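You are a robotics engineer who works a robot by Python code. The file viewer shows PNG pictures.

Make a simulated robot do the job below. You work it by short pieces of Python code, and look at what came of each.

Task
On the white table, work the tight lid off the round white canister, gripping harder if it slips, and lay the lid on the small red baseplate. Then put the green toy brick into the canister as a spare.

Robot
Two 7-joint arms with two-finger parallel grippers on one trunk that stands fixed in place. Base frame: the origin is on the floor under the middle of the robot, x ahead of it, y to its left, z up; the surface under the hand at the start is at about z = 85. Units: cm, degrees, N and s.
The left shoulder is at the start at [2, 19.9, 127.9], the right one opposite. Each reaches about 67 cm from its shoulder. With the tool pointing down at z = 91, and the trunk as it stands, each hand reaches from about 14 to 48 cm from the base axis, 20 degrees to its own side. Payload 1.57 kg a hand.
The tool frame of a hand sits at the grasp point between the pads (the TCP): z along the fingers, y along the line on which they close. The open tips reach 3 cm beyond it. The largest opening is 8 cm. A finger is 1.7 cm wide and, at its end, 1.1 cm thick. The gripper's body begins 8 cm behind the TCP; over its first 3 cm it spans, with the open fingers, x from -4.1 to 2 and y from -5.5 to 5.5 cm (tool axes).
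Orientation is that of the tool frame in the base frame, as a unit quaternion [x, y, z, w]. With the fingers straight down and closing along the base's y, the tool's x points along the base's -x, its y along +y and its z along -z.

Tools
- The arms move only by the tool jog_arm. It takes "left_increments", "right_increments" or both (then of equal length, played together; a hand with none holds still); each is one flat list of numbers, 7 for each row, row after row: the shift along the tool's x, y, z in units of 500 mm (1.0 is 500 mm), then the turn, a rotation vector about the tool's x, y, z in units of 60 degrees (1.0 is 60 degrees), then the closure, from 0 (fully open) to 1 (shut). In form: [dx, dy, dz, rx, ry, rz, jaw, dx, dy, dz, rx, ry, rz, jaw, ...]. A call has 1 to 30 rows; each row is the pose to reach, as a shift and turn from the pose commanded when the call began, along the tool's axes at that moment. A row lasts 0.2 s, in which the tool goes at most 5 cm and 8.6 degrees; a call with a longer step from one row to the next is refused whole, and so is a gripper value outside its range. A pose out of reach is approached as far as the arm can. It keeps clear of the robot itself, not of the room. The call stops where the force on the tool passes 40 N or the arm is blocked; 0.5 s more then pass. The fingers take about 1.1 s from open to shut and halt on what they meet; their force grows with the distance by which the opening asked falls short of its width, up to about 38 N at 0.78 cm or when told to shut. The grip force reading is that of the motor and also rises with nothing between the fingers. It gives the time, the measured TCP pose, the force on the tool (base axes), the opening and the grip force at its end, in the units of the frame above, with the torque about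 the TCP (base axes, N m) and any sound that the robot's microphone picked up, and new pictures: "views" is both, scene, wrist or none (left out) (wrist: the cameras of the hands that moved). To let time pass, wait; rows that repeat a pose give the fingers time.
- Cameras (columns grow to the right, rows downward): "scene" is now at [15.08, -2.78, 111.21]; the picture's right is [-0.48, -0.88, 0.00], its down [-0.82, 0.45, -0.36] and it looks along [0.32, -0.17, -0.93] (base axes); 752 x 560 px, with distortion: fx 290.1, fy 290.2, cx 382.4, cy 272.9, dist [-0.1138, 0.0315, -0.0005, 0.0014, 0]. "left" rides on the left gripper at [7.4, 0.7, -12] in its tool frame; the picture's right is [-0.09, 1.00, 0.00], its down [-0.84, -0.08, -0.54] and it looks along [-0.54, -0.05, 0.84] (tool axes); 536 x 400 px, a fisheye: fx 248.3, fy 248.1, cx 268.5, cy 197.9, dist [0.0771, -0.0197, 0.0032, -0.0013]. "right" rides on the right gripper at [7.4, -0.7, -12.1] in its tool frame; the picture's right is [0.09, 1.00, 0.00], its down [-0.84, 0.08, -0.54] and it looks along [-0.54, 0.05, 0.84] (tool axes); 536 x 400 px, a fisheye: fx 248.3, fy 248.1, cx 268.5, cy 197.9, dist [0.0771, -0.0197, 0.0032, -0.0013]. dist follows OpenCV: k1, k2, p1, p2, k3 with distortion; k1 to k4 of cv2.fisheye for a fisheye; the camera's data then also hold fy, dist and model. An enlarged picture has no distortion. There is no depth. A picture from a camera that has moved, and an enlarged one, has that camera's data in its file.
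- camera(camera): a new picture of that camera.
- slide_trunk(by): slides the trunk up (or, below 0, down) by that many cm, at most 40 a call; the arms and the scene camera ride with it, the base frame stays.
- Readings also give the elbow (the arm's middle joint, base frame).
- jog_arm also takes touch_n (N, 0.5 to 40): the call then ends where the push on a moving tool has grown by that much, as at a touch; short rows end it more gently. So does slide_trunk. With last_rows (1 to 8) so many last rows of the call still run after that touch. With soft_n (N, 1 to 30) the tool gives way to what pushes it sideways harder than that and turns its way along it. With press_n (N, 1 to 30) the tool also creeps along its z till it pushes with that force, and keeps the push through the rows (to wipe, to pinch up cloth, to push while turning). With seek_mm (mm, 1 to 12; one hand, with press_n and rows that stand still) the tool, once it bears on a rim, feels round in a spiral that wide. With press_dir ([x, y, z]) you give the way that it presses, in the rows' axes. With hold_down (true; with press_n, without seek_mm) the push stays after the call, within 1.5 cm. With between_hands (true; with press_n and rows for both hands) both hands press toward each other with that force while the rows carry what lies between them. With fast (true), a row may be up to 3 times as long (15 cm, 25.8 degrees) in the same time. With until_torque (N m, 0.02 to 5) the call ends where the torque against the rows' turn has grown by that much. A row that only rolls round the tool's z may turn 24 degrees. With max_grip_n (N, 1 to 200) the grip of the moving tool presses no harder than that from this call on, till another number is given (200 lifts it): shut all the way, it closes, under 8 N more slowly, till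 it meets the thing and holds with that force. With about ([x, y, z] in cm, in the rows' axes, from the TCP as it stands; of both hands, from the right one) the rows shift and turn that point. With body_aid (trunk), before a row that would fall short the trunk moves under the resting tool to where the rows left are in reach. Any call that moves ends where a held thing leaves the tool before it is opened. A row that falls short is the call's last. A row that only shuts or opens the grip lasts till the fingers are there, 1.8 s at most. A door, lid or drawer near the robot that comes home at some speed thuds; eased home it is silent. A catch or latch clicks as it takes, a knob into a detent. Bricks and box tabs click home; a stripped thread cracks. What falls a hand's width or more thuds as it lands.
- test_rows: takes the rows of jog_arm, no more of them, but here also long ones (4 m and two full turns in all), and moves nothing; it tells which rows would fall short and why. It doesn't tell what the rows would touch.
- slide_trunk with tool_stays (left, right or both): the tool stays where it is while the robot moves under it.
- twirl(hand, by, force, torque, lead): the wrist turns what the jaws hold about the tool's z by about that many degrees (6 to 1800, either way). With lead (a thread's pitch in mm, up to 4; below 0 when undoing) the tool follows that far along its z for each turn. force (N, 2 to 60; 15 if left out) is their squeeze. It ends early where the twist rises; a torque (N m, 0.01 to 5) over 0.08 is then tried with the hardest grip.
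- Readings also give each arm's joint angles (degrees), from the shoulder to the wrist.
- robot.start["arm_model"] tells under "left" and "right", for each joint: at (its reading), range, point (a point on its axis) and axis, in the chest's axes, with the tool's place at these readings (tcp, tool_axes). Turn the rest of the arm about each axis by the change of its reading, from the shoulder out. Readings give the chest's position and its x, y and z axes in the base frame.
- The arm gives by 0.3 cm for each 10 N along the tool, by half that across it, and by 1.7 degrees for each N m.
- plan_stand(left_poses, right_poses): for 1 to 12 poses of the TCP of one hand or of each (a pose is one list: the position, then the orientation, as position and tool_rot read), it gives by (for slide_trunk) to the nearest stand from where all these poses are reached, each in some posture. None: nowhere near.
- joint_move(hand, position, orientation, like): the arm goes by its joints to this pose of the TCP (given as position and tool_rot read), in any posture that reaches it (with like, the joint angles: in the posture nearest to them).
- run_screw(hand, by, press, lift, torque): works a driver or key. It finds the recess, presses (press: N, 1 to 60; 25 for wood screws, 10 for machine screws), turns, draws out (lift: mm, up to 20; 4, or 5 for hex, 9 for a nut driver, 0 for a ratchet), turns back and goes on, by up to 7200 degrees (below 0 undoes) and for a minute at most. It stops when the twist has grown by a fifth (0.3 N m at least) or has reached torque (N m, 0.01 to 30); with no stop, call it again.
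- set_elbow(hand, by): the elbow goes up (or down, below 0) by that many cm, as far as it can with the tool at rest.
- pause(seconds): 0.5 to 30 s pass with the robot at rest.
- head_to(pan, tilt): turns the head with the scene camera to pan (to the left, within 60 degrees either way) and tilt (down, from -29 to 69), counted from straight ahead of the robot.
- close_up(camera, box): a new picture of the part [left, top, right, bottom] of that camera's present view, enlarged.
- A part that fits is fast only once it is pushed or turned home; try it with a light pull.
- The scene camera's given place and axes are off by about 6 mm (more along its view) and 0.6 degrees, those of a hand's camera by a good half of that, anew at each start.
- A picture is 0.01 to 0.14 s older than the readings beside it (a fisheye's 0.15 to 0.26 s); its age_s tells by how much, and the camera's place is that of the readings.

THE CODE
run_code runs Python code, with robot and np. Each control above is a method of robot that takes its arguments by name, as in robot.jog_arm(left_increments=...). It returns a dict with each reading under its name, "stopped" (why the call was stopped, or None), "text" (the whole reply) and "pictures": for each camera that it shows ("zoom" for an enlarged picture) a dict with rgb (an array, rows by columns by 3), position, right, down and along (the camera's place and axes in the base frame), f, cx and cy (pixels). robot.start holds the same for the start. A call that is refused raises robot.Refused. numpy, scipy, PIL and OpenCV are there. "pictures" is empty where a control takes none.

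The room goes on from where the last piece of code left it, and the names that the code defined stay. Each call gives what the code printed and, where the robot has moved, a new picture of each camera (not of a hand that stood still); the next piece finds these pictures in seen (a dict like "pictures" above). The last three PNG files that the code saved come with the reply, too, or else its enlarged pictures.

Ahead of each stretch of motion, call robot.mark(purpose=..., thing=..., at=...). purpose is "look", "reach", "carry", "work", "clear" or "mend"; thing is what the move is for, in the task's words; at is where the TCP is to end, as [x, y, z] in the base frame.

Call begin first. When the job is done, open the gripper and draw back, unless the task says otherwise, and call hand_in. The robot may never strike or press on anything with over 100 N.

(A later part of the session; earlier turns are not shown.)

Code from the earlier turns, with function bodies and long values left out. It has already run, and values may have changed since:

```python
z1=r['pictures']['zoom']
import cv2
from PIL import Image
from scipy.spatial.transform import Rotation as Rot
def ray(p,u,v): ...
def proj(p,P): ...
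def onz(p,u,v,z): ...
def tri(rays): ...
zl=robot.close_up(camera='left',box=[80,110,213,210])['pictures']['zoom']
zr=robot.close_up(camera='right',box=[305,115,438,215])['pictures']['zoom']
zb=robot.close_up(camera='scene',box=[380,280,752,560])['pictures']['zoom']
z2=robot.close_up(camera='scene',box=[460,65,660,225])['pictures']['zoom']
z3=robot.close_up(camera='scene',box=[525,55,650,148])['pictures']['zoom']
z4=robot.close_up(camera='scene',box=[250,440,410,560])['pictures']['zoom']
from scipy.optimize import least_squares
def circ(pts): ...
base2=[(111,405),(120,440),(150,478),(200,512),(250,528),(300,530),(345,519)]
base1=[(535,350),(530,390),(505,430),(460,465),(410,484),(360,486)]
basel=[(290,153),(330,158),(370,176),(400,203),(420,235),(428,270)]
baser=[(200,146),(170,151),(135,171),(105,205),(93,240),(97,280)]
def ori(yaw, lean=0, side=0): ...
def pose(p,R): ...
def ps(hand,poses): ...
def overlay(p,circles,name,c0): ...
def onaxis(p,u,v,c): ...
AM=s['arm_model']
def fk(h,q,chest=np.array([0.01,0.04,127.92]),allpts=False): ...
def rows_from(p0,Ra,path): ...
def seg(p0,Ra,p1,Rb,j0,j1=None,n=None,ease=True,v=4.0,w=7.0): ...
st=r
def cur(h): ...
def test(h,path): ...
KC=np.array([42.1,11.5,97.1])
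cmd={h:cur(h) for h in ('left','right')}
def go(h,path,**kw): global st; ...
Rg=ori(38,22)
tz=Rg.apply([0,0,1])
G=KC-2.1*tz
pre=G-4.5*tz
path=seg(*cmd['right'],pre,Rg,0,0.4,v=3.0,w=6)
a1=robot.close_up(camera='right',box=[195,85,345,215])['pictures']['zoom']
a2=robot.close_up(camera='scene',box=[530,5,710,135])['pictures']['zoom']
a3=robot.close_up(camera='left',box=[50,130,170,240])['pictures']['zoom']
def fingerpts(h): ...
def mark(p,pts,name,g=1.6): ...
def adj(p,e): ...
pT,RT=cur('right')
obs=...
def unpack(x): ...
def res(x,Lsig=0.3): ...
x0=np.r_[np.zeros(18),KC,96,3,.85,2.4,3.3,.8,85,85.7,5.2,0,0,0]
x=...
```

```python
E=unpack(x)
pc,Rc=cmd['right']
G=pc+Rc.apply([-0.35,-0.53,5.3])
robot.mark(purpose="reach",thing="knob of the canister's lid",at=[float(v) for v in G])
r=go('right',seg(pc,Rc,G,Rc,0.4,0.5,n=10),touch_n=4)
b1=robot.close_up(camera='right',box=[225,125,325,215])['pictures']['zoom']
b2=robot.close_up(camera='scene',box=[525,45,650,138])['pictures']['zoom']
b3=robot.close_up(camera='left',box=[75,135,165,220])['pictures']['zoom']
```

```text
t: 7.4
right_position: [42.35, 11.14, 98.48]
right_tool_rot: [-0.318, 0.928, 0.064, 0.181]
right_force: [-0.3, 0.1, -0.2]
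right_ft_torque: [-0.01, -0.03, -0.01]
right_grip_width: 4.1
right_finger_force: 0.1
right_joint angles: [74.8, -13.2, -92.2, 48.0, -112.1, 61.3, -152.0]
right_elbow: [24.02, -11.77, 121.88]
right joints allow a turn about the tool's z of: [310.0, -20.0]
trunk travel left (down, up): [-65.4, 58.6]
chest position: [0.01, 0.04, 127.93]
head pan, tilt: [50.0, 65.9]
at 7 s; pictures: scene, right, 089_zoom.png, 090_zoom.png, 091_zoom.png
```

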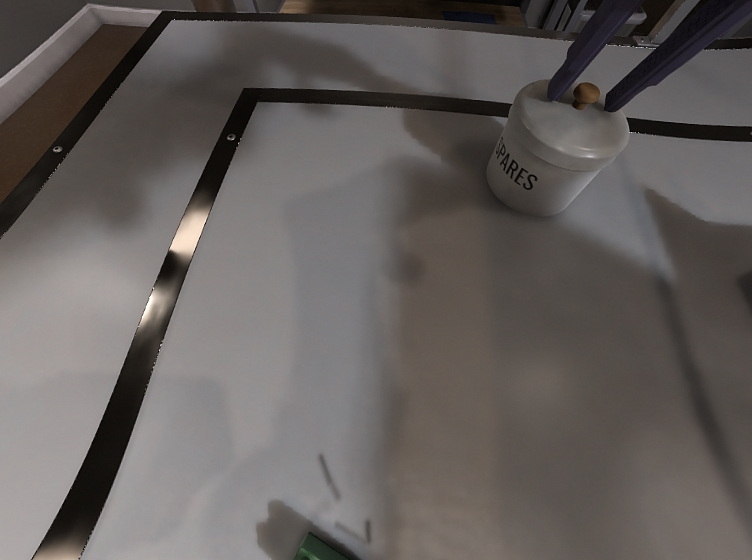

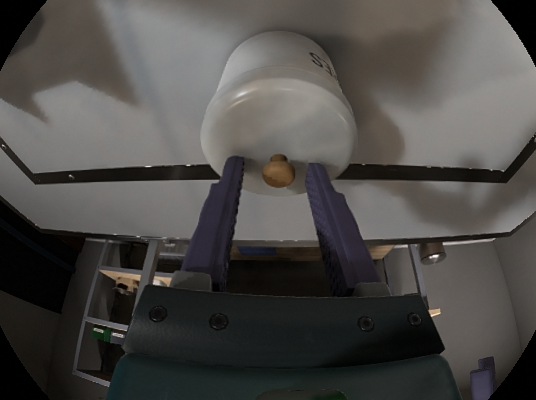

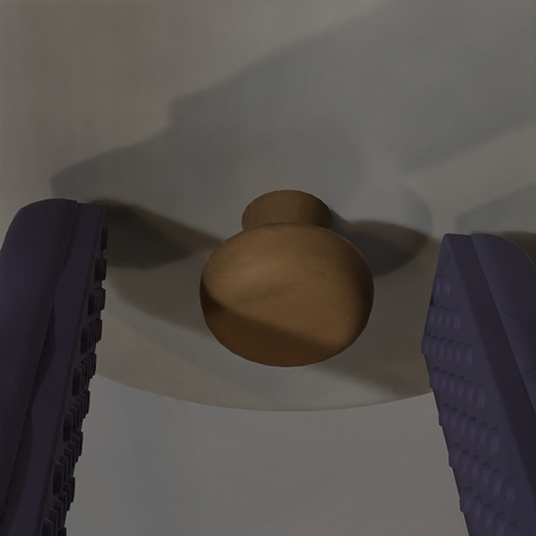

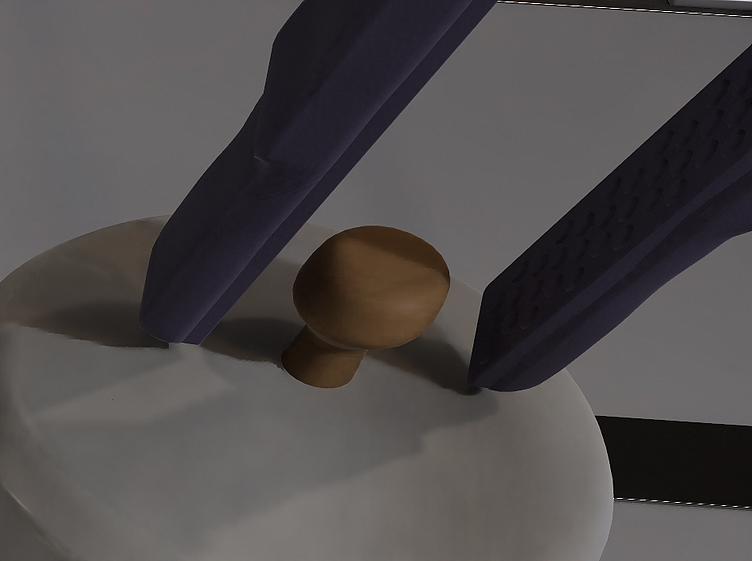

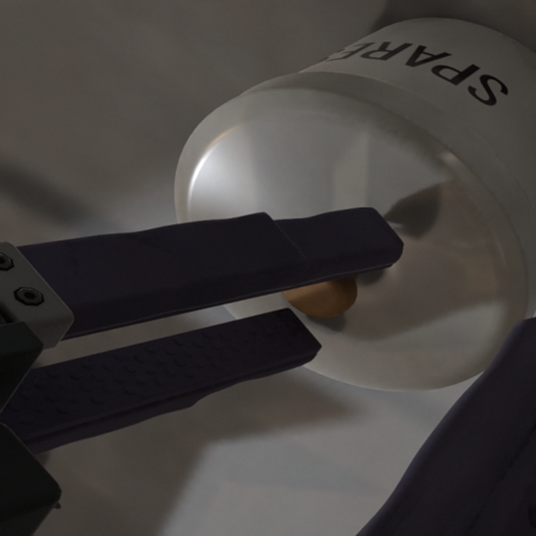

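```python
B1,B2=adj(b1,E['r']),adj(b2,E['s'])
kn,e=tri([ray(B1,287,295),ray(B2,371,287)]);print(kn,e)
t1=tri([ray(B1,104,205),ray(B2,467,383)])[0];t2=tri([ray(B1,444,234),ray(B2,199,343)])[0];t3=tri([ray(B1,90,325),ray(B2,484,290)])[0]
p,R=cur('right')
for q in (kn,t1,t2,t3): print(R.inv().apply(q-p).round(2),q.round(2))
print(tri([ray(B1,287,222),ray(B2,320,360)]))
```

```text
[42.45110244 11.60348048 96.82657391] [np.float64(0.009136360845829512), np.float64(0.009136360845835363)]
[0.29 0.3  1.67] [42.45 11.6  96.83]
[ 0.8  -1.98  2.67] [43.76  9.75 95.7 ]
[0.76 2.24 2.74] [41.22 13.12 95.66]
[-1.01 -2.12  2.93] [45.26 10.72 96.14]
(array([42.46179831, 11.60560691, 95.64070492]), [np.float64(0.0035950331765297805), np.float64(0.0035950331765273614)])
at 7 s; pictures: none, as the robot has not moved
```

```python
pc,Rc=cmd['right']
hd=np.array([np.cos(np.radians(38)),np.sin(np.radians(38)),0])
G=pc+Rc.apply([0,0.17,0])-0.15*hd+[0,0,0.03]
robot.mark(purpose="reach",thing="knob of the canister's lid",at=[float(v) for v in G])
r=go('right',[(G,Rc,0.55),(G,Rc,1),(G,Rc,1),(G,Rc,1)],max_grip_n=28)
c0=robot.close_up(camera='scene',box=[460,65,660,225])['pictures']['zoom']
robot.mark(purpose="work",thing="tight lid of the canister",at=[float(v) for v in G+[0,0,1.0]])
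U=G+[0,0,1.0]
r=go('right',seg(G,Rc,U,Rc,1,n=6,ease=False)+[(U,Rc,1)]*2)
c1=robot.close_up(camera='scene',box=[460,65,660,225])['pictures']['zoom']
```

```text
t: 9.3
right_position: [42.2, 11.15, 98.37]
right_tool_rot: [-0.318, 0.929, 0.064, 0.181]
right_force: [0.3, 0.2, 0.7]
right_mean force: [-0.2, -0.12, 0.14]
right_ft_torque: [0.02, 0.02, -0.03]
right_grip_width: 2.03
right_finger_force: 22.9
right_joint angles: [74.8, -12.7, -92.4, 49.3, -112.4, 61.4, -151.0]
right_elbow: [23.79, -12.25, 121.52]
right joints allow a turn about the tool's z of: [310.0, -20.0]
trunk travel left (down, up): [-65.4, 58.6]
chest position: [0.01, 0.04, 127.93]
head pan, tilt: [50.0, 65.9]
t: 11.2
right_position: [42.08, 10.96, 99.4]
right_tool_rot: [-0.318, 0.929, 0.064, 0.181]
right_force: [-0.3, -0.3, 1.6]
right_mean force: [0.08, 0.53, -0.55]
right_ft_torque: [-0.01, -0.02, 0.03]
right_grip_width: 2.03
right_finger_force: 22.6
right_joint angles: [76.2, -11.5, -92.0, 52.2, -112.1, 62.9, -149.7]
right_elbow: [24.35, -12.32, 122.33]
right joints allow a turn about the tool's z of: [310.0, -20.0]
trunk travel left (down, up): [-65.4, 58.6]
chest position: [0.01, 0.04, 127.93]
head pan, tilt: [50.0, 65.9]
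heard: pop
at 11 s; pictures: scene, right, 094_zoom.png, 096_zoom.png
```

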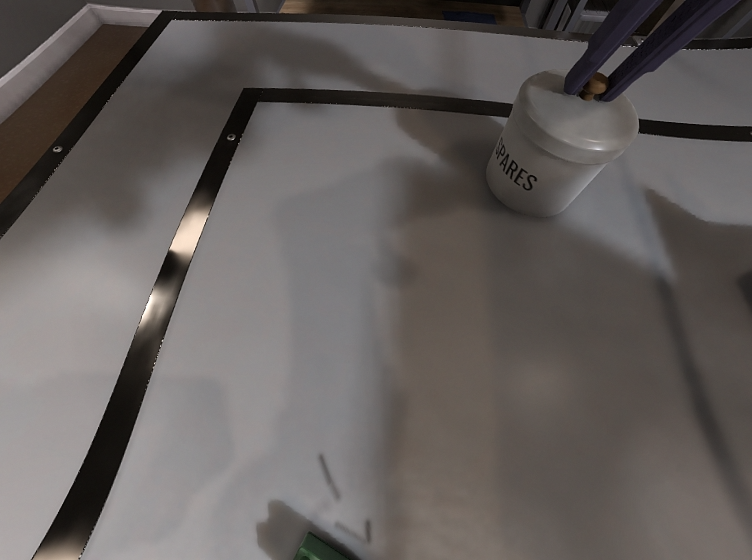

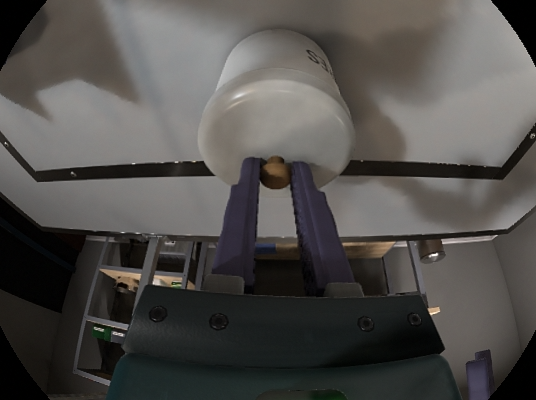

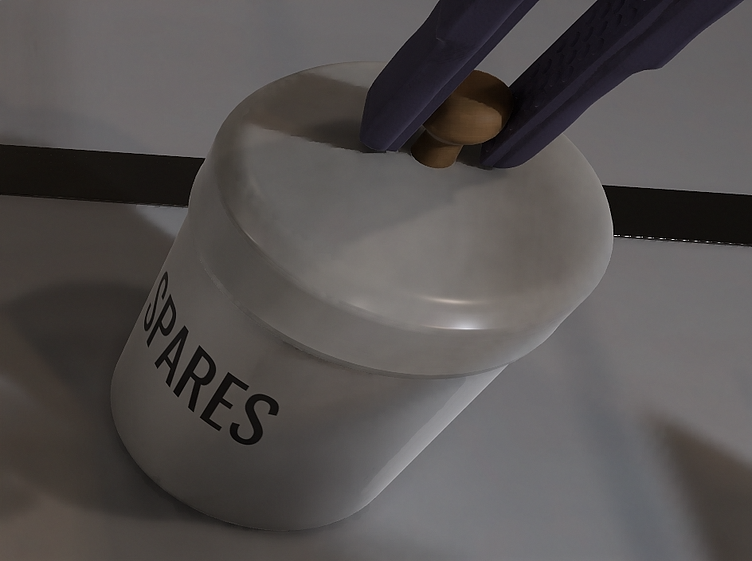

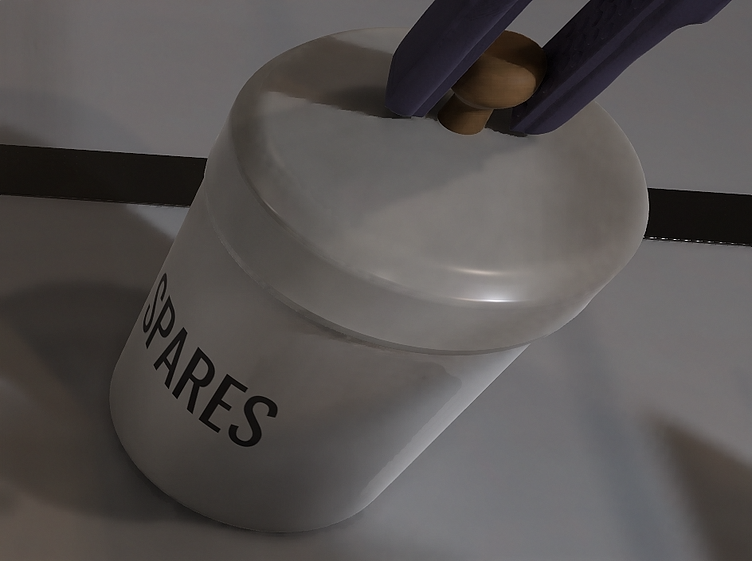

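```python
def trunk(by,**kw):
    global st
    z0=st['chest position'][2]
    r=robot.slide_trunk(by=by,**kw);st=r
    stay=kw.get('tool_stays')
    for h in ('left','right'):
        if stay not in (h,'both'): cmd[h]=(cmd[h][0]+[0,0,st['chest position'][2]-z0],cmd[h][1])
    print(r['text']);return r
robot.mark(purpose="carry",thing="lid of the canister",at=[float(v) for v in U+[0,0,13]])
r=trunk(13)
d1=robot.close_up(camera='scene',box=[450,110,630,260])['pictures']['zoom']
```

```text
t: 13.2
left_position: [36.21, 32.84, 126.02]
left_tool_rot: [0.0, 1.0, 0.0, 0.0]
left_force: [-1.1, 0.7, 0.0]
left_ft_torque: [-0.01, 0.02, 0.01]
left_grip_width: 8.01
left_finger_force: 0.0
left_joint angles: [72.7, 56.5, -49.4, 86.8, 78.0, -115.1, 24.3]
left_elbow: [16.57, 38.74, 138.21]
right_position: [42.03, 10.89, 112.33]
right_tool_rot: [-0.318, 0.929, 0.064, 0.181]
right_force: [-0.3, 0.0, -1.2]
right_ft_torque: [0.01, 0.01, -0.04]
right_grip_width: 2.03
right_finger_force: 22.7
right_joint angles: [75.8, -11.6, -91.6, 52.1, -112.7, 63.0, -149.8]
right_elbow: [24.09, -12.21, 135.06]
trunk travel left (down, up): [-78.4, 45.6]
chest position: [-0.01, -0.15, 140.84]
chest axes: [[1.0, 0.0, 0.0], [0.0, 1.0, 0.0], [0.0, 0.0, 1.0]]
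head pan, tilt: [50.0, 65.9]
at 13 s; pictures: scene, right, left, 099_zoom.png
```

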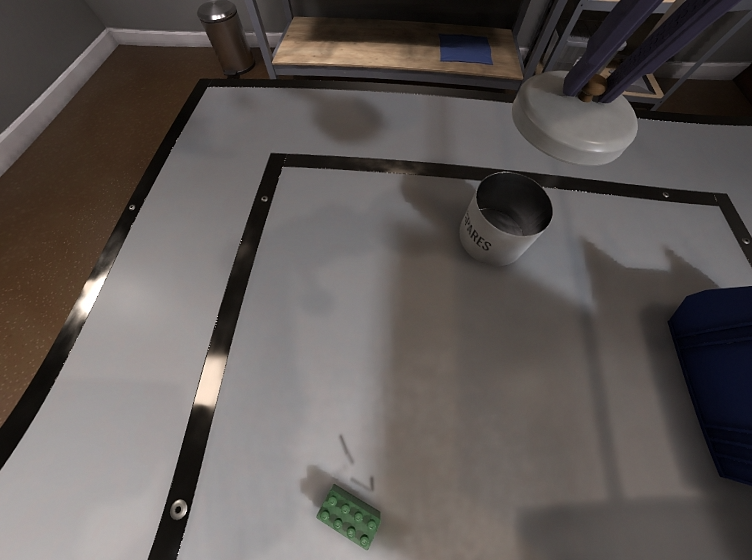

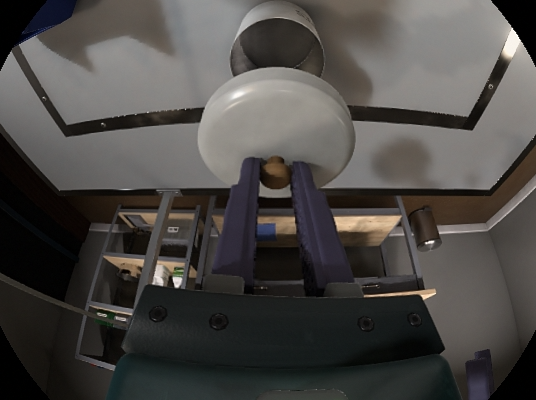

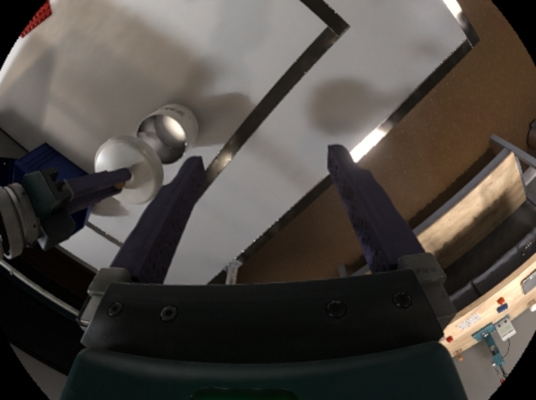

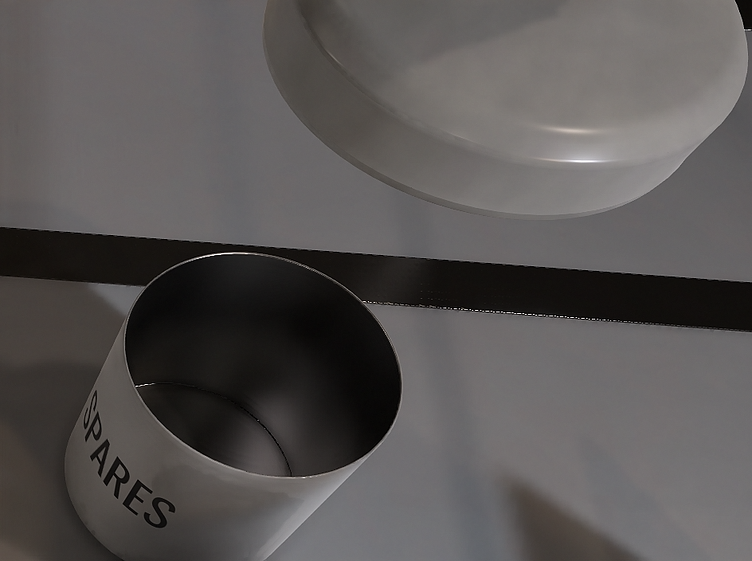

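```python
d2=robot.close_up(camera='scene',box=[288,466,413,560])['pictures']['zoom']
d3=robot.close_up(camera='left',box=[122,90,212,175])['pictures']['zoom']
Zb=adj(zb,E['s'])
for z in (85,85.2):
  c=[onz(Zb,*uv,z) for uv in [(461,29),(294,178),(522,453),(696,246)]]
  print(np.round(c,2),[round(np.linalg.norm(c[i]-c[i-1]),2) for i in range(4)],np.mean(c,0))
PLC=np.mean(c,0)
pc,Rc=cmd['right'];print(pc)
ktool=np.array([0.15,0.05,1.7])
for yaw2 in (0,20,38,50,60,75):
    Rp=ori(yaw2,22);Gp=np.array([PLC[0],PLC[1],89.5])-Rp.apply(ktool)
    path=seg(pc,Rc,Gp+[0,0,4],Rp,1,n=18,ease=False)+[(Gp,Rp,1),(Gp+[0,0,8],Rp,1)]
    print(yaw2,test('right',path))
```

```text
[[ 10.68 -27.3   85.  ]
 [  9.08 -14.76  85.  ]
 [ -3.49 -16.16  85.  ]
 [ -1.98 -29.13  85.  ]] [np.float64(12.79), np.float64(12.64), np.float64(12.64), np.float64(13.05)] [  3.57255987 -21.83653538  85.        ]
[[ 10.71 -27.11  85.2 ]
 [  9.12 -14.66  85.2 ]
 [ -3.35 -16.06  85.2 ]
 [ -1.84 -28.92  85.2 ]] [np.float64(12.69), np.float64(12.54), np.float64(12.55), np.float64(12.95)] [  3.66156593 -21.68846729  85.2       ]
[ 42.07540508  11.02393779 112.37645132]
0 right hand would fall short: row 12, 13, 14, 15, 16, 17, 18, 19, 20 (row 12: joint 3, 5 at its end (1 is at the shoulder); short by 1.9 cm and 1.0 degrees; another posture of the arm reaches the last pose; with body_aid the robot looks for a place from which the rows are in reach)
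20 right hand would fall short: row 11, 12, 13, 14, 15, 16, 17, 18, 19, 20 (row 11: joint 3, 5 at its end (1 is at the shoulder); short by 1.2 cm and 1.0 degrees; another posture of the arm reaches the last pose; with body_aid the robot looks for a place from which the rows are in reach)
38 right hand would fall short: row 11, 12, 13, 14, 15, 16, 17, 18, 19, 20 (row 11: joint 5 at its end (1 is at the shoulder); short by 1.9 cm and 0.0 degrees; another posture of the arm reaches the last pose; with body_aid the robot looks for a place from which the rows are in reach)
50 right hand would fall short: row 11, 12, 13, 14, 15, 16, 17, 18, 19, 20 (row 11: joint 5 at its end (1 is at the shoulder); short by 0.6 cm and 0.0 degrees; another posture of the arm reaches the last pose; with body_aid the robot looks for a place from which the rows are in reach)
60 right hand would fall short: row 13, 14, 15, 16, 17, 18, 19, 20 (row 13: joint 5, 7 at its end (1 is at the shoulder); short by 2.6 cm and 1.0 degrees; another posture of the arm reaches the last pose; with body_aid the robot looks for a place from which the rows are in reach)
75 right hand would fall short: row 15, 16, 17, 18, 19, 20 (row 15: joint 5, 7 at its end (1 is at the shoulder); short by 2.1 cm and 1.0 degrees; another posture of the arm reaches the last pose; with body_aid the robot looks for a place from which the rows are in reach)
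at 13 s; pictures: scene, 101_zoom.png, 102_zoom.png
```

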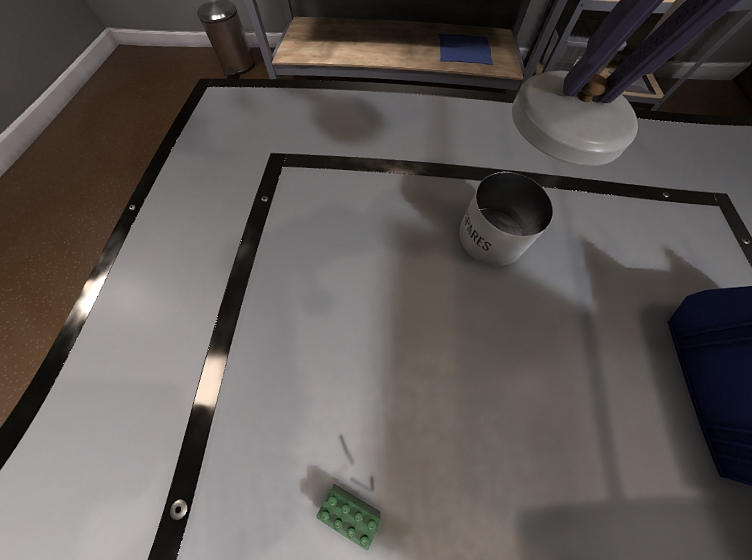

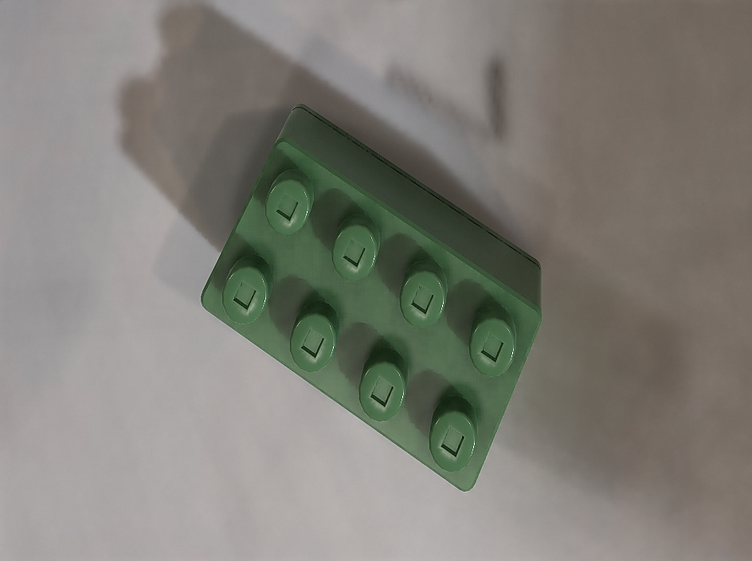

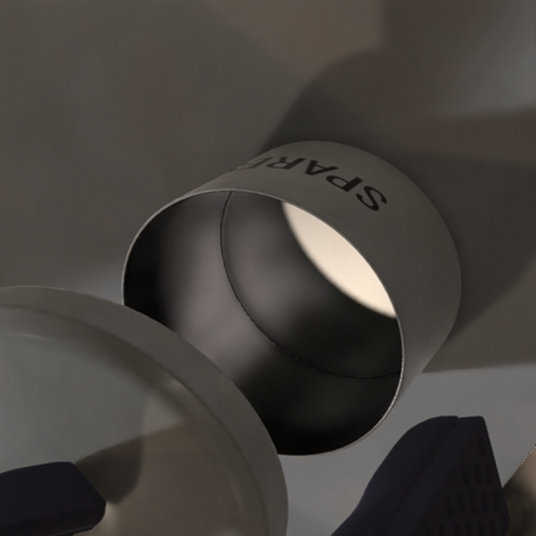

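```python
def mkfk(h):
    m=AM[h];pts=np.array(m['point'],float);ax=np.array(m['axis'],float);ax/=np.linalg.norm(ax,axis=1)[:,None]
    Ks=[np.array([[0,-a[2],a[1]],[a[2],0,-a[0]],[-a[1],a[0],0]]) for a in ax];K2=[k@k for k in Ks];at=np.array(m['at']);tcp=np.array(m['tcp']);T0=np.array(m['tool_axes']).T
    def f(q):
        R=np.eye(3);t=np.zeros(3);P=np.zeros((7,3));A=np.zeros((7,3));d=np.radians(np.array(q)-at)
        for i in range(7):
            P[i]=R@pts[i]+t;A[i]=R@ax[i]
            Ri=np.eye(3)+np.sin(d[i])*Ks[i]+(1-np.cos(d[i]))*K2[i]
            t=t+R@(pts[i]-Ri@pts[i]);R=R@Ri
        return R@tcp+t,R@T0,P,A
    return f
FK={h:mkfk(h) for h in AM};RNG=np.array(AM['right']['range'])
def ik(h,p,R,q,cz,it=60,clip=True):
    q=np.array(q,float);Rm=R.as_matrix();p=np.array(p)-[0,0,cz]
    for _ in range(it):
        x,T,P,A=FK[h](q)
        e=np.r_[(p-x)/30,cv2.Rodrigues(Rm@T.T)[0][:,0]]
        if np.linalg.norm(e)<1e-4:break
        J=np.vstack([np.cross(A,x-P).T/30,A.T])
        dq=J.T@np.linalg.solve(J@J.T+1e-4*np.eye(6),e);dq*=min(1,0.3/np.abs(dq).max())
        q=q+np.degrees(dq)
        if clip:q=np.clip(q,RNG[:,0],RNG[:,1])
    return q,np.linalg.norm(e),P+[0,0,cz]
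rs=np.random.RandomState(0)
for yaw2 in (-120,-90,-60,-30,0,38,60,90,120):
    Rp=ori(yaw2,22);Gp=np.array([PLC[0],PLC[1],89.5])-Rp.apply(ktool)
    sols=[]
    for k in range(60):
        q,e,P=ik('right',Gp,Rp,rs.uniform(RNG[:,0],RNG[:,1]),140.9)
        if e<1e-3 and q[5]>0 and all(np.abs(q-a).max()>25 for a,_ in sols): sols.append((q,P[3]))
    print(yaw2)
    for q,el in sorted(sols,key=lambda a:a[0][2]):print('   ',q.round(0),el.round(0))
```

```text
-120
    [  50.   25. -142.  108. -140.   67.   58.] [ 18. -28. 125.]
    [   1.   40.  -78.  108. -164.   90.   16.] [  3. -33. 121.]
    [-35.  13. -24. 108. 164.  90. -30.] [-10. -24. 120.]
    [-41. -20.   3. 108. 144.  74. -62.] [-11. -12. 122.]
-90
    [  45.   18. -147.  109. -150.   78.   43.] [ 17. -26. 123.]
    [-47.   0. -16. 109. 145.  71. -64.] [-14. -19. 123.]
-60
    [ -7.  42. -87. 109. 163.  87. -28.] [ -0. -34. 121.]
    [-33.  34. -54. 109. 152.  78. -49.] [ -8. -32. 123.]
    [170. 138.  96. 109. 162.  86. -30.] [ -1. -34. 122.]
-30
    [  22.   38. -132.  109.  164.   87.  -23.] [  8. -33. 122.]
    [-23.  46. -74. 109. 146.  71. -56.] [ -5. -35. 124.]
    [-46.  36. -43. 109. 141.  58. -75.] [-11. -32. 125.]
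    [ -60.   14.  -17.  109.  141.   41. -103.] [-17. -25. 127.]
    [ -62.  -14.    6.  109.  164.   26. -152.] [-17. -14. 128.]
    [152. 135. 112. 109. 145.  69. -59.] [ -6. -35. 124.]
    [131. 147. 141. 109. 140.  56. -79.] [-12. -32. 126.]
0
    [-36.  51. -59. 109. 137.  50. -82.] [ -7. -37. 127.]
    [ -64.   15.   -8.  109.  164.   24. -150.] [-18. -26. 128.]
    [170. 125.  87. 109. 140.  62. -66.] [ -1. -38. 125.]
    [ 127.  140.  146.  109.  139.   39. -100.] [-12. -34. 128.]
38
    [  33.   51. -147.  107.  135.   58.  -68.] [  9. -38. 126.]
    [ -6.  64. -95. 107. 134.  39. -92.] [  1. -40. 128.]
    [ -36.   60.  -56.  107.  141.   28. -113.] [ -5. -39. 129.]
    [ -60.   35.  -12.  107. -164.   20.  165.] [-14. -33. 129.]
    [ -62.   13.    6.  107. -137.   33.  118.] [-17. -25. 128.]
    [ 158.  117.  107.  107.  137.   34. -102.] [ -2. -40. 129.]
    [ 129.  129.  147.  107.  157.   22. -139.] [ -9. -38. 129.]
60
    [  38.   56. -147.  107.  131.   42.  -85.] [  9. -39. 128.]
    [ -25.   65.  -64.  107.  154.   20. -137.] [ -2. -41. 129.]
    [ -55.   46.  -18.  107. -147.   22.  141.] [-11. -37. 129.]
    [ -58.   17.    8.  107. -131.   44.   97.] [-16. -27. 127.]
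    [ -37.  -23.   49.  107. -145.   78.   57.] [-10. -12. 122.]
    [ 157.  114.  113.  107.  152.   20. -135.] [ -2. -41. 129.]
    [ 38. -12. 147. 107. 159.  90. -21.] [ 15. -17. 121.]
90
    [  25.   67. -117.  106.  164.   16. -155.] [  6. -41. 130.]
    [  -1.   69.  -85.  106. -164.   16.  164.] [  2. -41. 130.]
    [ -42.   55.  -29.  106. -130.   30.  110.] [ -6. -39. 129.]
    [ -43.   -2.   26.  106. -142.   78.   55.] [-13. -20. 122.]
    [ -27.  -22.   51.  106. -159.   91.   31.] [ -7. -13. 120.]
120
    [  48.   58. -140.  105. -159.   15.  155.] [ 11. -39. 130.]
    [  21.   66. -103.  105. -132.   24.  115.] [  6. -41. 129.]
    [ -25.   59.  -43.  105. -126.   43.   89.] [ -2. -39. 127.]
    [ -30.  -12.   34.  105. -164.   94.   22.] [ -8. -16. 119.]
at 13 s; pictures: none, as the robot has not moved
```

```python
def prof(n,a=0.2):
    t=(np.arange(n)+0.5)/n;v=np.minimum(1,np.minimum(t,1-t)/a);return np.cumsum(v)/v.sum()
def bez(ps_,t):
    ps_=[np.array(p,float) for p in ps_]
    while len(ps_)>1: ps_=[a+(b-a)*t for a,b in zip(ps_,ps_[1:])]
    return ps_[0]
def carry(yaw2,mid,pw,n=27,h=3.0):
    k0=pc+Rc.apply(ktool);k1=np.array([PLC[0],PLC[1],89.5+h]);out=[]
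    for t in prof(n):
        R=ori(38+(yaw2-38)*t**pw,22);out.append((bez([k0,mid,k1],t)-R.apply(ktool),R,1))
    return out
for yaw2 in (-80,-95,-110,-125,-140):
  for mid in ([23,-5,102],[25,-18,102]):
    for pw in (1,1.4):
      path=carry(yaw2,mid,pw);g,R,_=path[-1]
      print(yaw2,mid,pw,test('right',path+[(g-[0,0,3.5],R,1),(g+[0,0,4],R,1)])[:190])
```

```text
-80 [23, -5, 102] 1 right hand would fall short: row 9, 10, 11, 12, 13, 14, 15, 16, 17, 18, 19, 20, 21, 22, 23, 24, 25, 26, 27, 28, 29 (row 9: the arm would meet the robot's body; short by 1.0 cm and 2.0 degree
-80 [23, -5, 102] 1.4 right hand would fall short: row 10, 11, 12, 13, 14, 15, 16, 17, 18, 19, 20, 21, 22, 23, 24, 25, 26, 27, 28, 29 (row 10: the arm would meet the robot's body; short by 2.1 cm and 4.0 degrees;
-80 [25, -18, 102] 1 every row is in reach
-80 [25, -18, 102] 1.4 every row is in reach
-95 [23, -5, 102] 1 right hand would fall short: row 9, 10, 11, 12, 13, 14, 15, 16, 17, 18, 19, 20, 21, 22, 23, 24, 25, 26, 27, 28, 29 (row 9: the arm would meet the robot's body; short by 1.0 cm and 2.0 degree
-95 [23, -5, 102] 1.4 right hand would fall short: row 10, 11, 12, 13, 14, 15, 16, 17, 18, 19, 20, 21, 22, 23, 24, 25, 26, 27, 28, 29 (row 10: the arm would meet the robot's body; short by 2.5 cm and 6.0 degrees;
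-95 [25, -18, 102] 1 every row is in reach
-95 [25, -18, 102] 1.4 every row is in reach
-110 [23, -5, 102] 1 right hand would fall short: row 9, 10, 11, 12, 13, 14, 15, 16, 17, 18, 19, 20, 21, 22, 23, 24, 25, 26, 27, 28, 29 (row 9: the arm would meet the robot's body; short by 0.8 cm and 2.0 degree
-110 [23, -5, 102] 1.4 right hand would fall short: row 9, 10, 11, 12, 13, 14, 15, 16, 17, 18, 19, 20, 21, 22, 23, 24, 25, 26, 27, 28, 29 (row 9: the arm would meet the robot's body; short by 0.6 cm and 1.0 degree
-110 [25, -18, 102] 1 every row is in reach
-110 [25, -18, 102] 1.4 every row is in reach
-125 [23, -5, 102] 1 right hand would fall short: row 9, 10, 11, 12, 13, 14, 15, 16, 17, 18, 19, 20, 21, 22, 23, 24, 25, 26, 27, 28, 29 (row 9: the arm would meet the robot's body; short by 0.5 cm and 1.0 degree
-125 [23, -5, 102] 1.4 right hand would fall short: row 9, 10, 11, 12, 13, 14, 15, 16, 17, 18, 19, 20, 21, 22, 23, 24, 25, 26, 27, 28, 29 (row 9: the arm would meet the robot's body; short by 0.8 cm and 2.0 degree
-125 [25, -18, 102] 1 every row is in reach
-125 [25, -18, 102] 1.4 every row is in reach
-140 [23, -5, 102] 1 right hand would fall short: row 10, 11, 12, 13, 14, 15, 16, 17, 18, 19, 20, 21, 22, 23, 24, 25, 26, 27, 28, 29 (row 10: the arm would meet the robot's body; short by 2.5 cm and 9.0 degrees;
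-140 [23, -5, 102] 1.4 right hand would fall short: row 9, 10, 11, 12, 13, 14, 15, 16, 17, 18, 19, 20, 21, 22, 23, 24, 25, 26, 27, 28, 29 (row 9: the arm would meet the robot's body; short by 1.0 cm and 3.0 degree
-140 [25, -18, 102] 1 every row is in reach
-140 [25, -18, 102] 1.4 every row is in reach
at 13 s; pictures: scene
```

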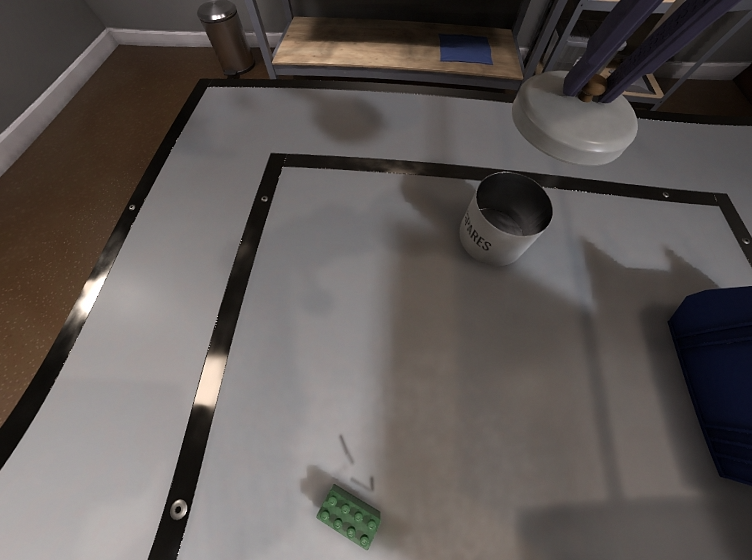

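```python
robot.mark(purpose="look",thing="small red baseplate",at=st['right_position'])
r=robot.head_to(pan=-15,tilt=68);st=r
S2=r['pictures']['scene']
for yaw2 in (-50,-65,-80,-95):
  for mid in ([25,-18,102],[27,-20,103]):
    for pw in (1,):
      path=carry(yaw2,mid,pw);g,R,_=path[-1]
      print(yaw2,mid,pw,test('right',path+[(g-[0,0,3.5],R,1),(g+[0,0,4],R,1)])[:250])
e1=robot.close_up(camera='scene',box=[460,340,680,505])['pictures']['zoom']
```

```text
-50 [25, -18, 102] 1 right hand would fall short: row 19, 20, 21, 22, 23, 24, 25, 26, 27, 28, 29 (row 19: joint 3, 5 at its end (1 is at the shoulder); short by 1.2 cm and 2.0 degrees; another posture of the arm reaches the last pose; with body_aid the robot looks for a 
-50 [27, -20, 103] 1 right hand would fall short: row 19, 20, 21, 22, 23, 24, 25, 26, 27, 28, 29 (row 19: joint 3, 5 at its end (1 is at the shoulder); short by 1.3 cm and 2.0 degrees; another posture of the arm reaches the last pose; with body_aid the robot looks for a 
-65 [25, -18, 102] 1 right hand would fall short: row 12, 13, 14, 15, 16, 17, 18, 19, 20, 21, 22, 23, 24, 25, 26, 27, 28, 29 (row 12: the arm would meet the robot's body; short by 0.3 cm and 1.0 degrees; another posture of the arm reaches the last pose; with body_aid the
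-65 [27, -20, 103] 1 every row is in reach
-80 [25, -18, 102] 1 right hand would fall short: row 12, 13, 14, 15, 16, 17, 18, 19, 20, 21, 22, 23, 24, 25, 26, 27, 28, 29 (row 12: the arm would meet the robot's body; short by 0.7 cm and 1.0 degrees; another posture of the arm reaches the last pose; with body_aid the
-80 [27, -20, 103] 1 right hand would fall short: row 14 (row 14: the arm would meet the robot's body; short by 2.3 cm and 5.0 degrees; another posture of the arm reaches the last pose; with body_aid the robot looks for a place from which the rows are in reach)
-95 [25, -18, 102] 1 right hand would fall short: row 12, 13, 14, 15, 16, 17, 18, 19, 20, 21, 22, 23, 24, 25, 26, 27, 28, 29 (row 12: the arm would meet the robot's body; short by 0.7 cm and 2.0 degrees; another posture of the arm reaches the last pose; with body_aid the
-95 [27, -20, 103] 1 right hand would fall short: row 14, 15, 16, 17, 18, 19, 20, 21, 22, 23, 24, 25, 26, 27, 28, 29 (row 14: the arm would meet the robot's body; short by 2.4 cm and 6.0 degrees; another posture of the arm reaches the last pose; with body_aid the robot l
at 15 s; pictures: scene, 140_zoom.png
```

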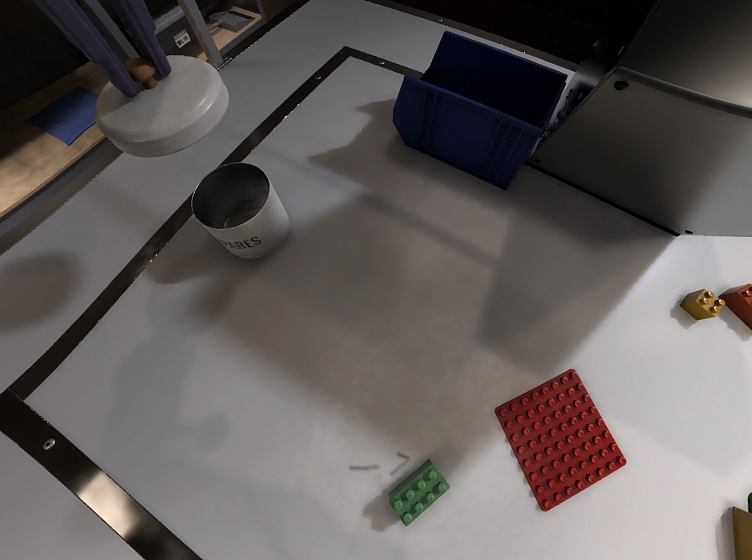

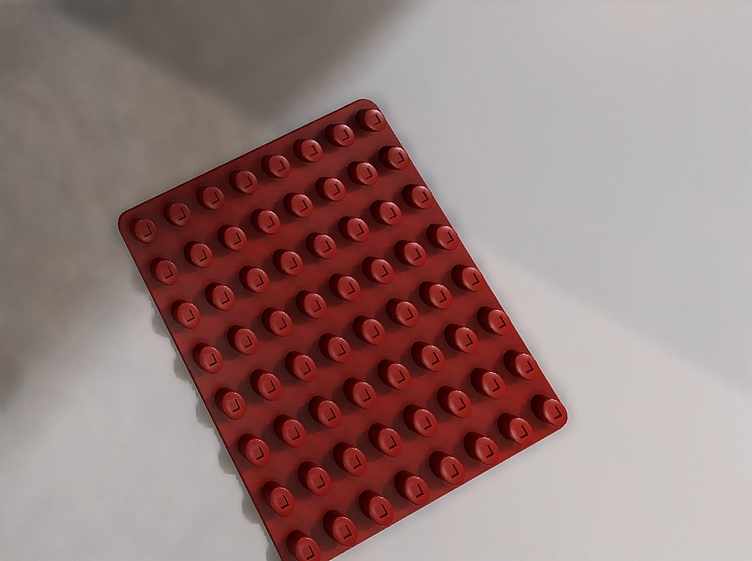

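```python
E1=adj(e1,E['s'])
cs=[tri([ray(Zb,*a),ray(E1,*b)]) for a,b in [((474,45),(374,120)),((321,183),(145,231)),((533,428),(306,551)),((685,245),(552,412))]]
print(cs)
cs=[onz(E1,*b,85.65) for b in [(374,120),(145,231),(306,551),(552,412)]];print(np.mean(cs,0),[np.linalg.norm(cs[i]-cs[i-1]).round(2) for i in range(4)])
for yaw2 in (-75,-85,-95):
  for mid in ([27,-23,100],[29,-26,100],[31,-28,101]):
    for pw in (1,1.3):
      path=carry(yaw2,mid,pw);g,R,_=path[-1]
      print(yaw2,mid,pw,test('right',path+[(g-[0,0,3.5],R,1),(g+[0,0,4],R,1)])[:250])
```

```text
[(array([  9.92360301, -26.45941588,  85.83855656]), [np.float64(0.025235083380226384), np.float64(0.025235083380225384)]), (array([  8.47440376, -15.43809912,  85.6202327 ]), [np.float64(0.020015776253449052), np.float64(0.02001577625344281)]), (array([ -2.39374038, -16.65628631,  86.02050863]), [np.float64(0.03355553127131312), np.float64(0.03355553127131085)]), (array([ -0.92976816, -27.5367065 ,  86.18227058]), [np.float64(0.013091435153489149), np.float64(0.01309143515349696)])]
[  3.6785241  -21.69288807  85.65      ] [np.float64(11.15), np.float64(11.24), np.float64(11.14), np.float64(11.17)]
-75 [27, -23, 100] 1 every row is in reach
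-75 [27, -23, 100] 1.3 every row is in reach
-75 [29, -26, 100] 1 every row is in reach
-75 [29, -26, 100] 1.3 every row is in reach
-75 [31, -28, 101] 1 every row is in reach
-75 [31, -28, 101] 1.3 every row is in reach
-85 [27, -23, 100] 1 every row is in reach
-85 [27, -23, 100] 1.3 every row is in reach
-85 [29, -26, 100] 1 every row is in reach
-85 [29, -26, 100] 1.3 every row is in reach
-85 [31, -28, 101] 1 every row is in reach
-85 [31, -28, 101] 1.3 every row is in reach
-95 [27, -23, 100] 1 every row is in reach
-95 [27, -23, 100] 1.3 every row is in reach
-95 [29, -26, 100] 1 every row is in reach
-95 [29, -26, 100] 1.3 every row is in reach
-95 [31, -28, 101] 1 every row is in reach
-95 [31, -28, 101] 1.3 every row is in reach
at 15 s; pictures: scene
```

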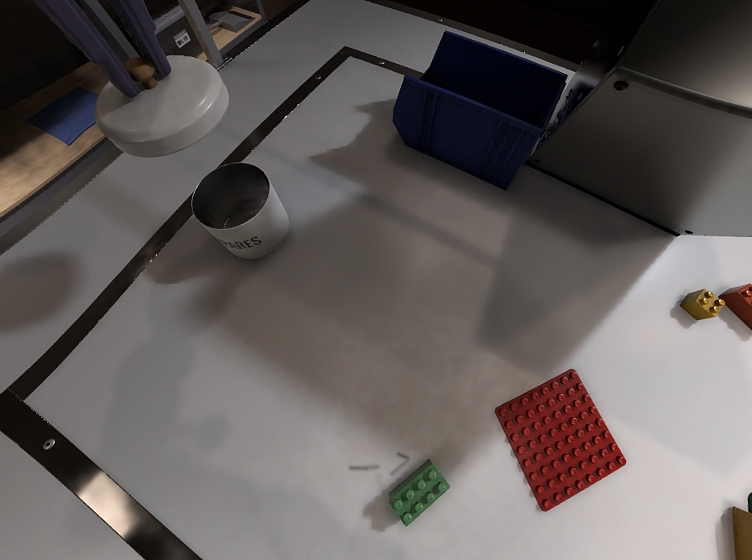

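```python
path=carry(-80,[28,-25,100],1.1,n=24,h=2.0);g,R,_=path[-1]
t=test('right',path+[(g-[0,0,2.8],R,1)]);print(t)
if t.startswith('every'):
    robot.mark(purpose="carry",thing="lid onto the small red baseplate",at=[float(v) for v in g-[0,0,2]])
    r=go('right',path)
    f1=robot.close_up(camera='scene',box=[450,350,690,530])['pictures']['zoom']
    f2=robot.close_up(camera='right',box=[160,20,390,230])['pictures']['zoom']
```

```text
every row is in reach
t: 20.3
right_position: [3.53, -21.09, 93.43]
right_tool_rot: [0.631, 0.751, -0.125, 0.148]
right_force: [0.1, -0.3, -1.0]
right_ft_torque: [-0.03, -0.04, 0.03]
right_grip_width: 2.03
right_finger_force: 22.4
right_joint angles: [33.1, 31.4, -130.4, 115.8, -164.0, 93.1, 20.5]
right_elbow: [12.16, -30.67, 122.14]
right joints allow a turn about the tool's z of: [150.0, -200.0]
trunk travel left (down, up): [-78.4, 45.6]
chest position: [-0.01, -0.15, 140.85]
head pan, tilt: [-14.9, 68.1]
at 20 s; pictures: scene, right, 163_zoom.png, 164_zoom.png
```

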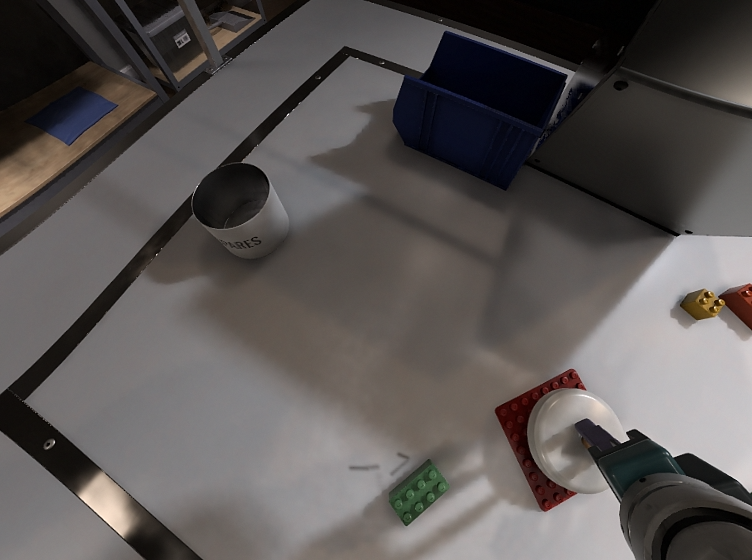

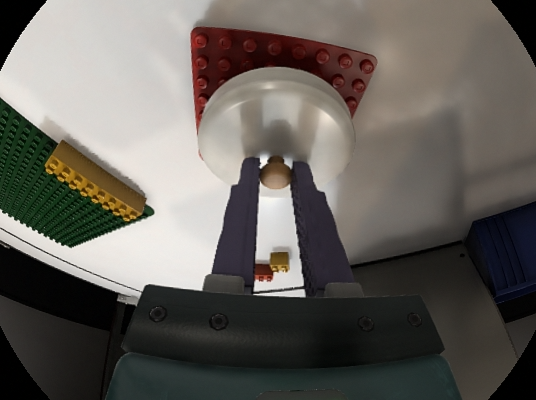

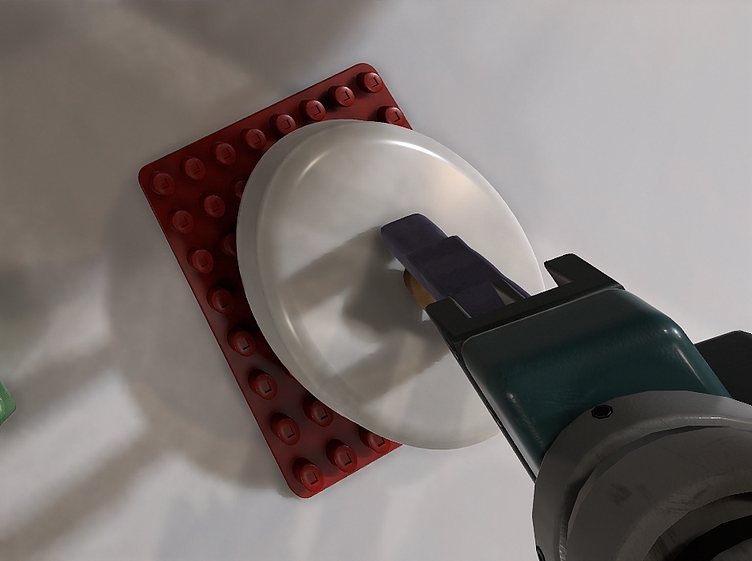

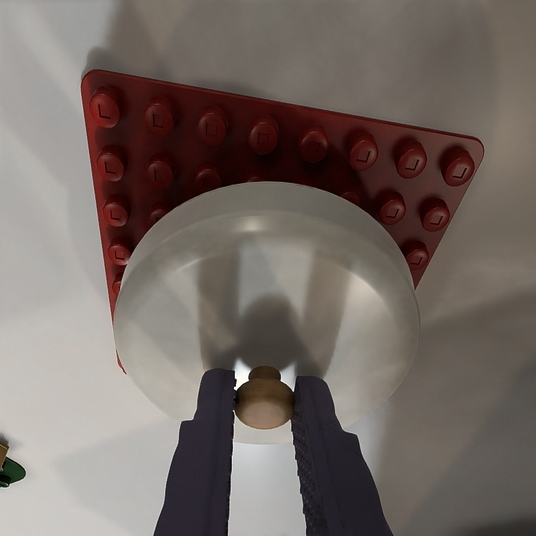

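```python
F2=adj(f2,E['r']);F1=adj(f1,E['s'])
for z in (85.4,85.65,85.9):
    a=onz(F2,104,109,z);b=onz(F2,458,169,z);u=(b-a)/np.linalg.norm(b-a);n=np.array([u[1],-u[0],0])
    print(z,np.linalg.norm(b-a).round(2),((a+b)/2+n*5.6).round(2))
p,R=cur('right');print('knob',p+R.apply(ktool),onz(F2,265,404,(p+R.apply(ktool))[2]), cmd['right'][0])
def circ2(pts,c):
    pts=np.array(pts)[:,:2]
    r=least_squares(lambda q:np.linalg.norm(pts-q[:2],axis=1)-q[2],[c[0],c[1],5]);return r.x.round(2),np.abs(r.fun).max().round(2)
for z in (87.5,88,88.5):
    print(z,circ2([onz(F2,*uv,z) for uv in [(133,252),(160,218),(205,192),(265,181),(330,193),(380,222),(405,262)]],PLC),circ2([onz(F1,*uv,z) for uv in [(290,134),(255,166),(238,220),(243,290),(270,352)]],PLC))
```

```text
85.4 11.3 [  3.45 -21.78  85.4 ]
85.65 11.12 [  3.42 -21.68  85.65]
85.9 10.95 [  3.39 -21.59  85.9 ]
knob [  3.66507389 -21.58162586  91.8005648 ] [  3.67046485 -21.39892399  91.8005648 ] [  3.52589153 -21.20695806  93.13240354]
87.5 (array([  3.75, -21.91,   5.51]), np.float64(0.04)) (array([  3.67, -21.94,   5.69]), np.float64(0.04))
88 (array([  3.63, -21.49,   5.31]), np.float64(0.04)) (array([  3.83, -21.66,   5.61]), np.float64(0.04))
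88.5 (array([  3.52, -21.07,   5.12]), np.float64(0.04)) (array([  4.  , -21.38,   5.53]), np.float64(0.04))
at 20 s; pictures: none, as the robot has not moved
```

```python
pc,Rc=cmd['right']
D=pc+[-0.1,-0.05,-2.8]
robot.mark(purpose="carry",thing="lid onto the small red baseplate",at=[float(v) for v in pc+[-0.1,-0.05,-2.2]])
path=[(pc+(D-pc)*t,Rc,1) for t in (0.14,0.3,0.45,0.57,0.65,0.71,0.76,0.81,0.86,0.91,0.96,1.0)]
r=go('right',path,touch_n=2.5)
f3=robot.close_up(camera='scene',box=[450,350,690,530])['pictures']['zoom']
f4=robot.close_up(camera='right',box=[160,20,390,230])['pictures']['zoom']
```

```text
t: 22.1
right_position: [3.2, -21.21, 91.62]
right_tool_rot: [0.63, 0.752, -0.124, 0.148]
right_force: [-0.2, -0.3, 0.0]
right_ft_torque: [0.04, -0.04, 0.04]
right_grip_width: 2.03
right_finger_force: 22.7
right_joint angles: [32.4, 29.4, -131.7, 110.3, -163.9, 89.1, 21.2]
right_elbow: [12.49, -29.87, 121.57]
right joints allow a turn about the tool's z of: [150.0, -200.0]
trunk travel left (down, up): [-78.4, 45.6]
chest position: [-0.01, -0.15, 140.84]
head pan, tilt: [-14.9, 68.1]
stopped in row 7 (right hand): the force on the tool changed by as much as was asked; the commanded pose now lies on the row's line, as far along as the tool got
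at 22 s; pictures: scene, right, 167_zoom.png, 168_zoom.png
```

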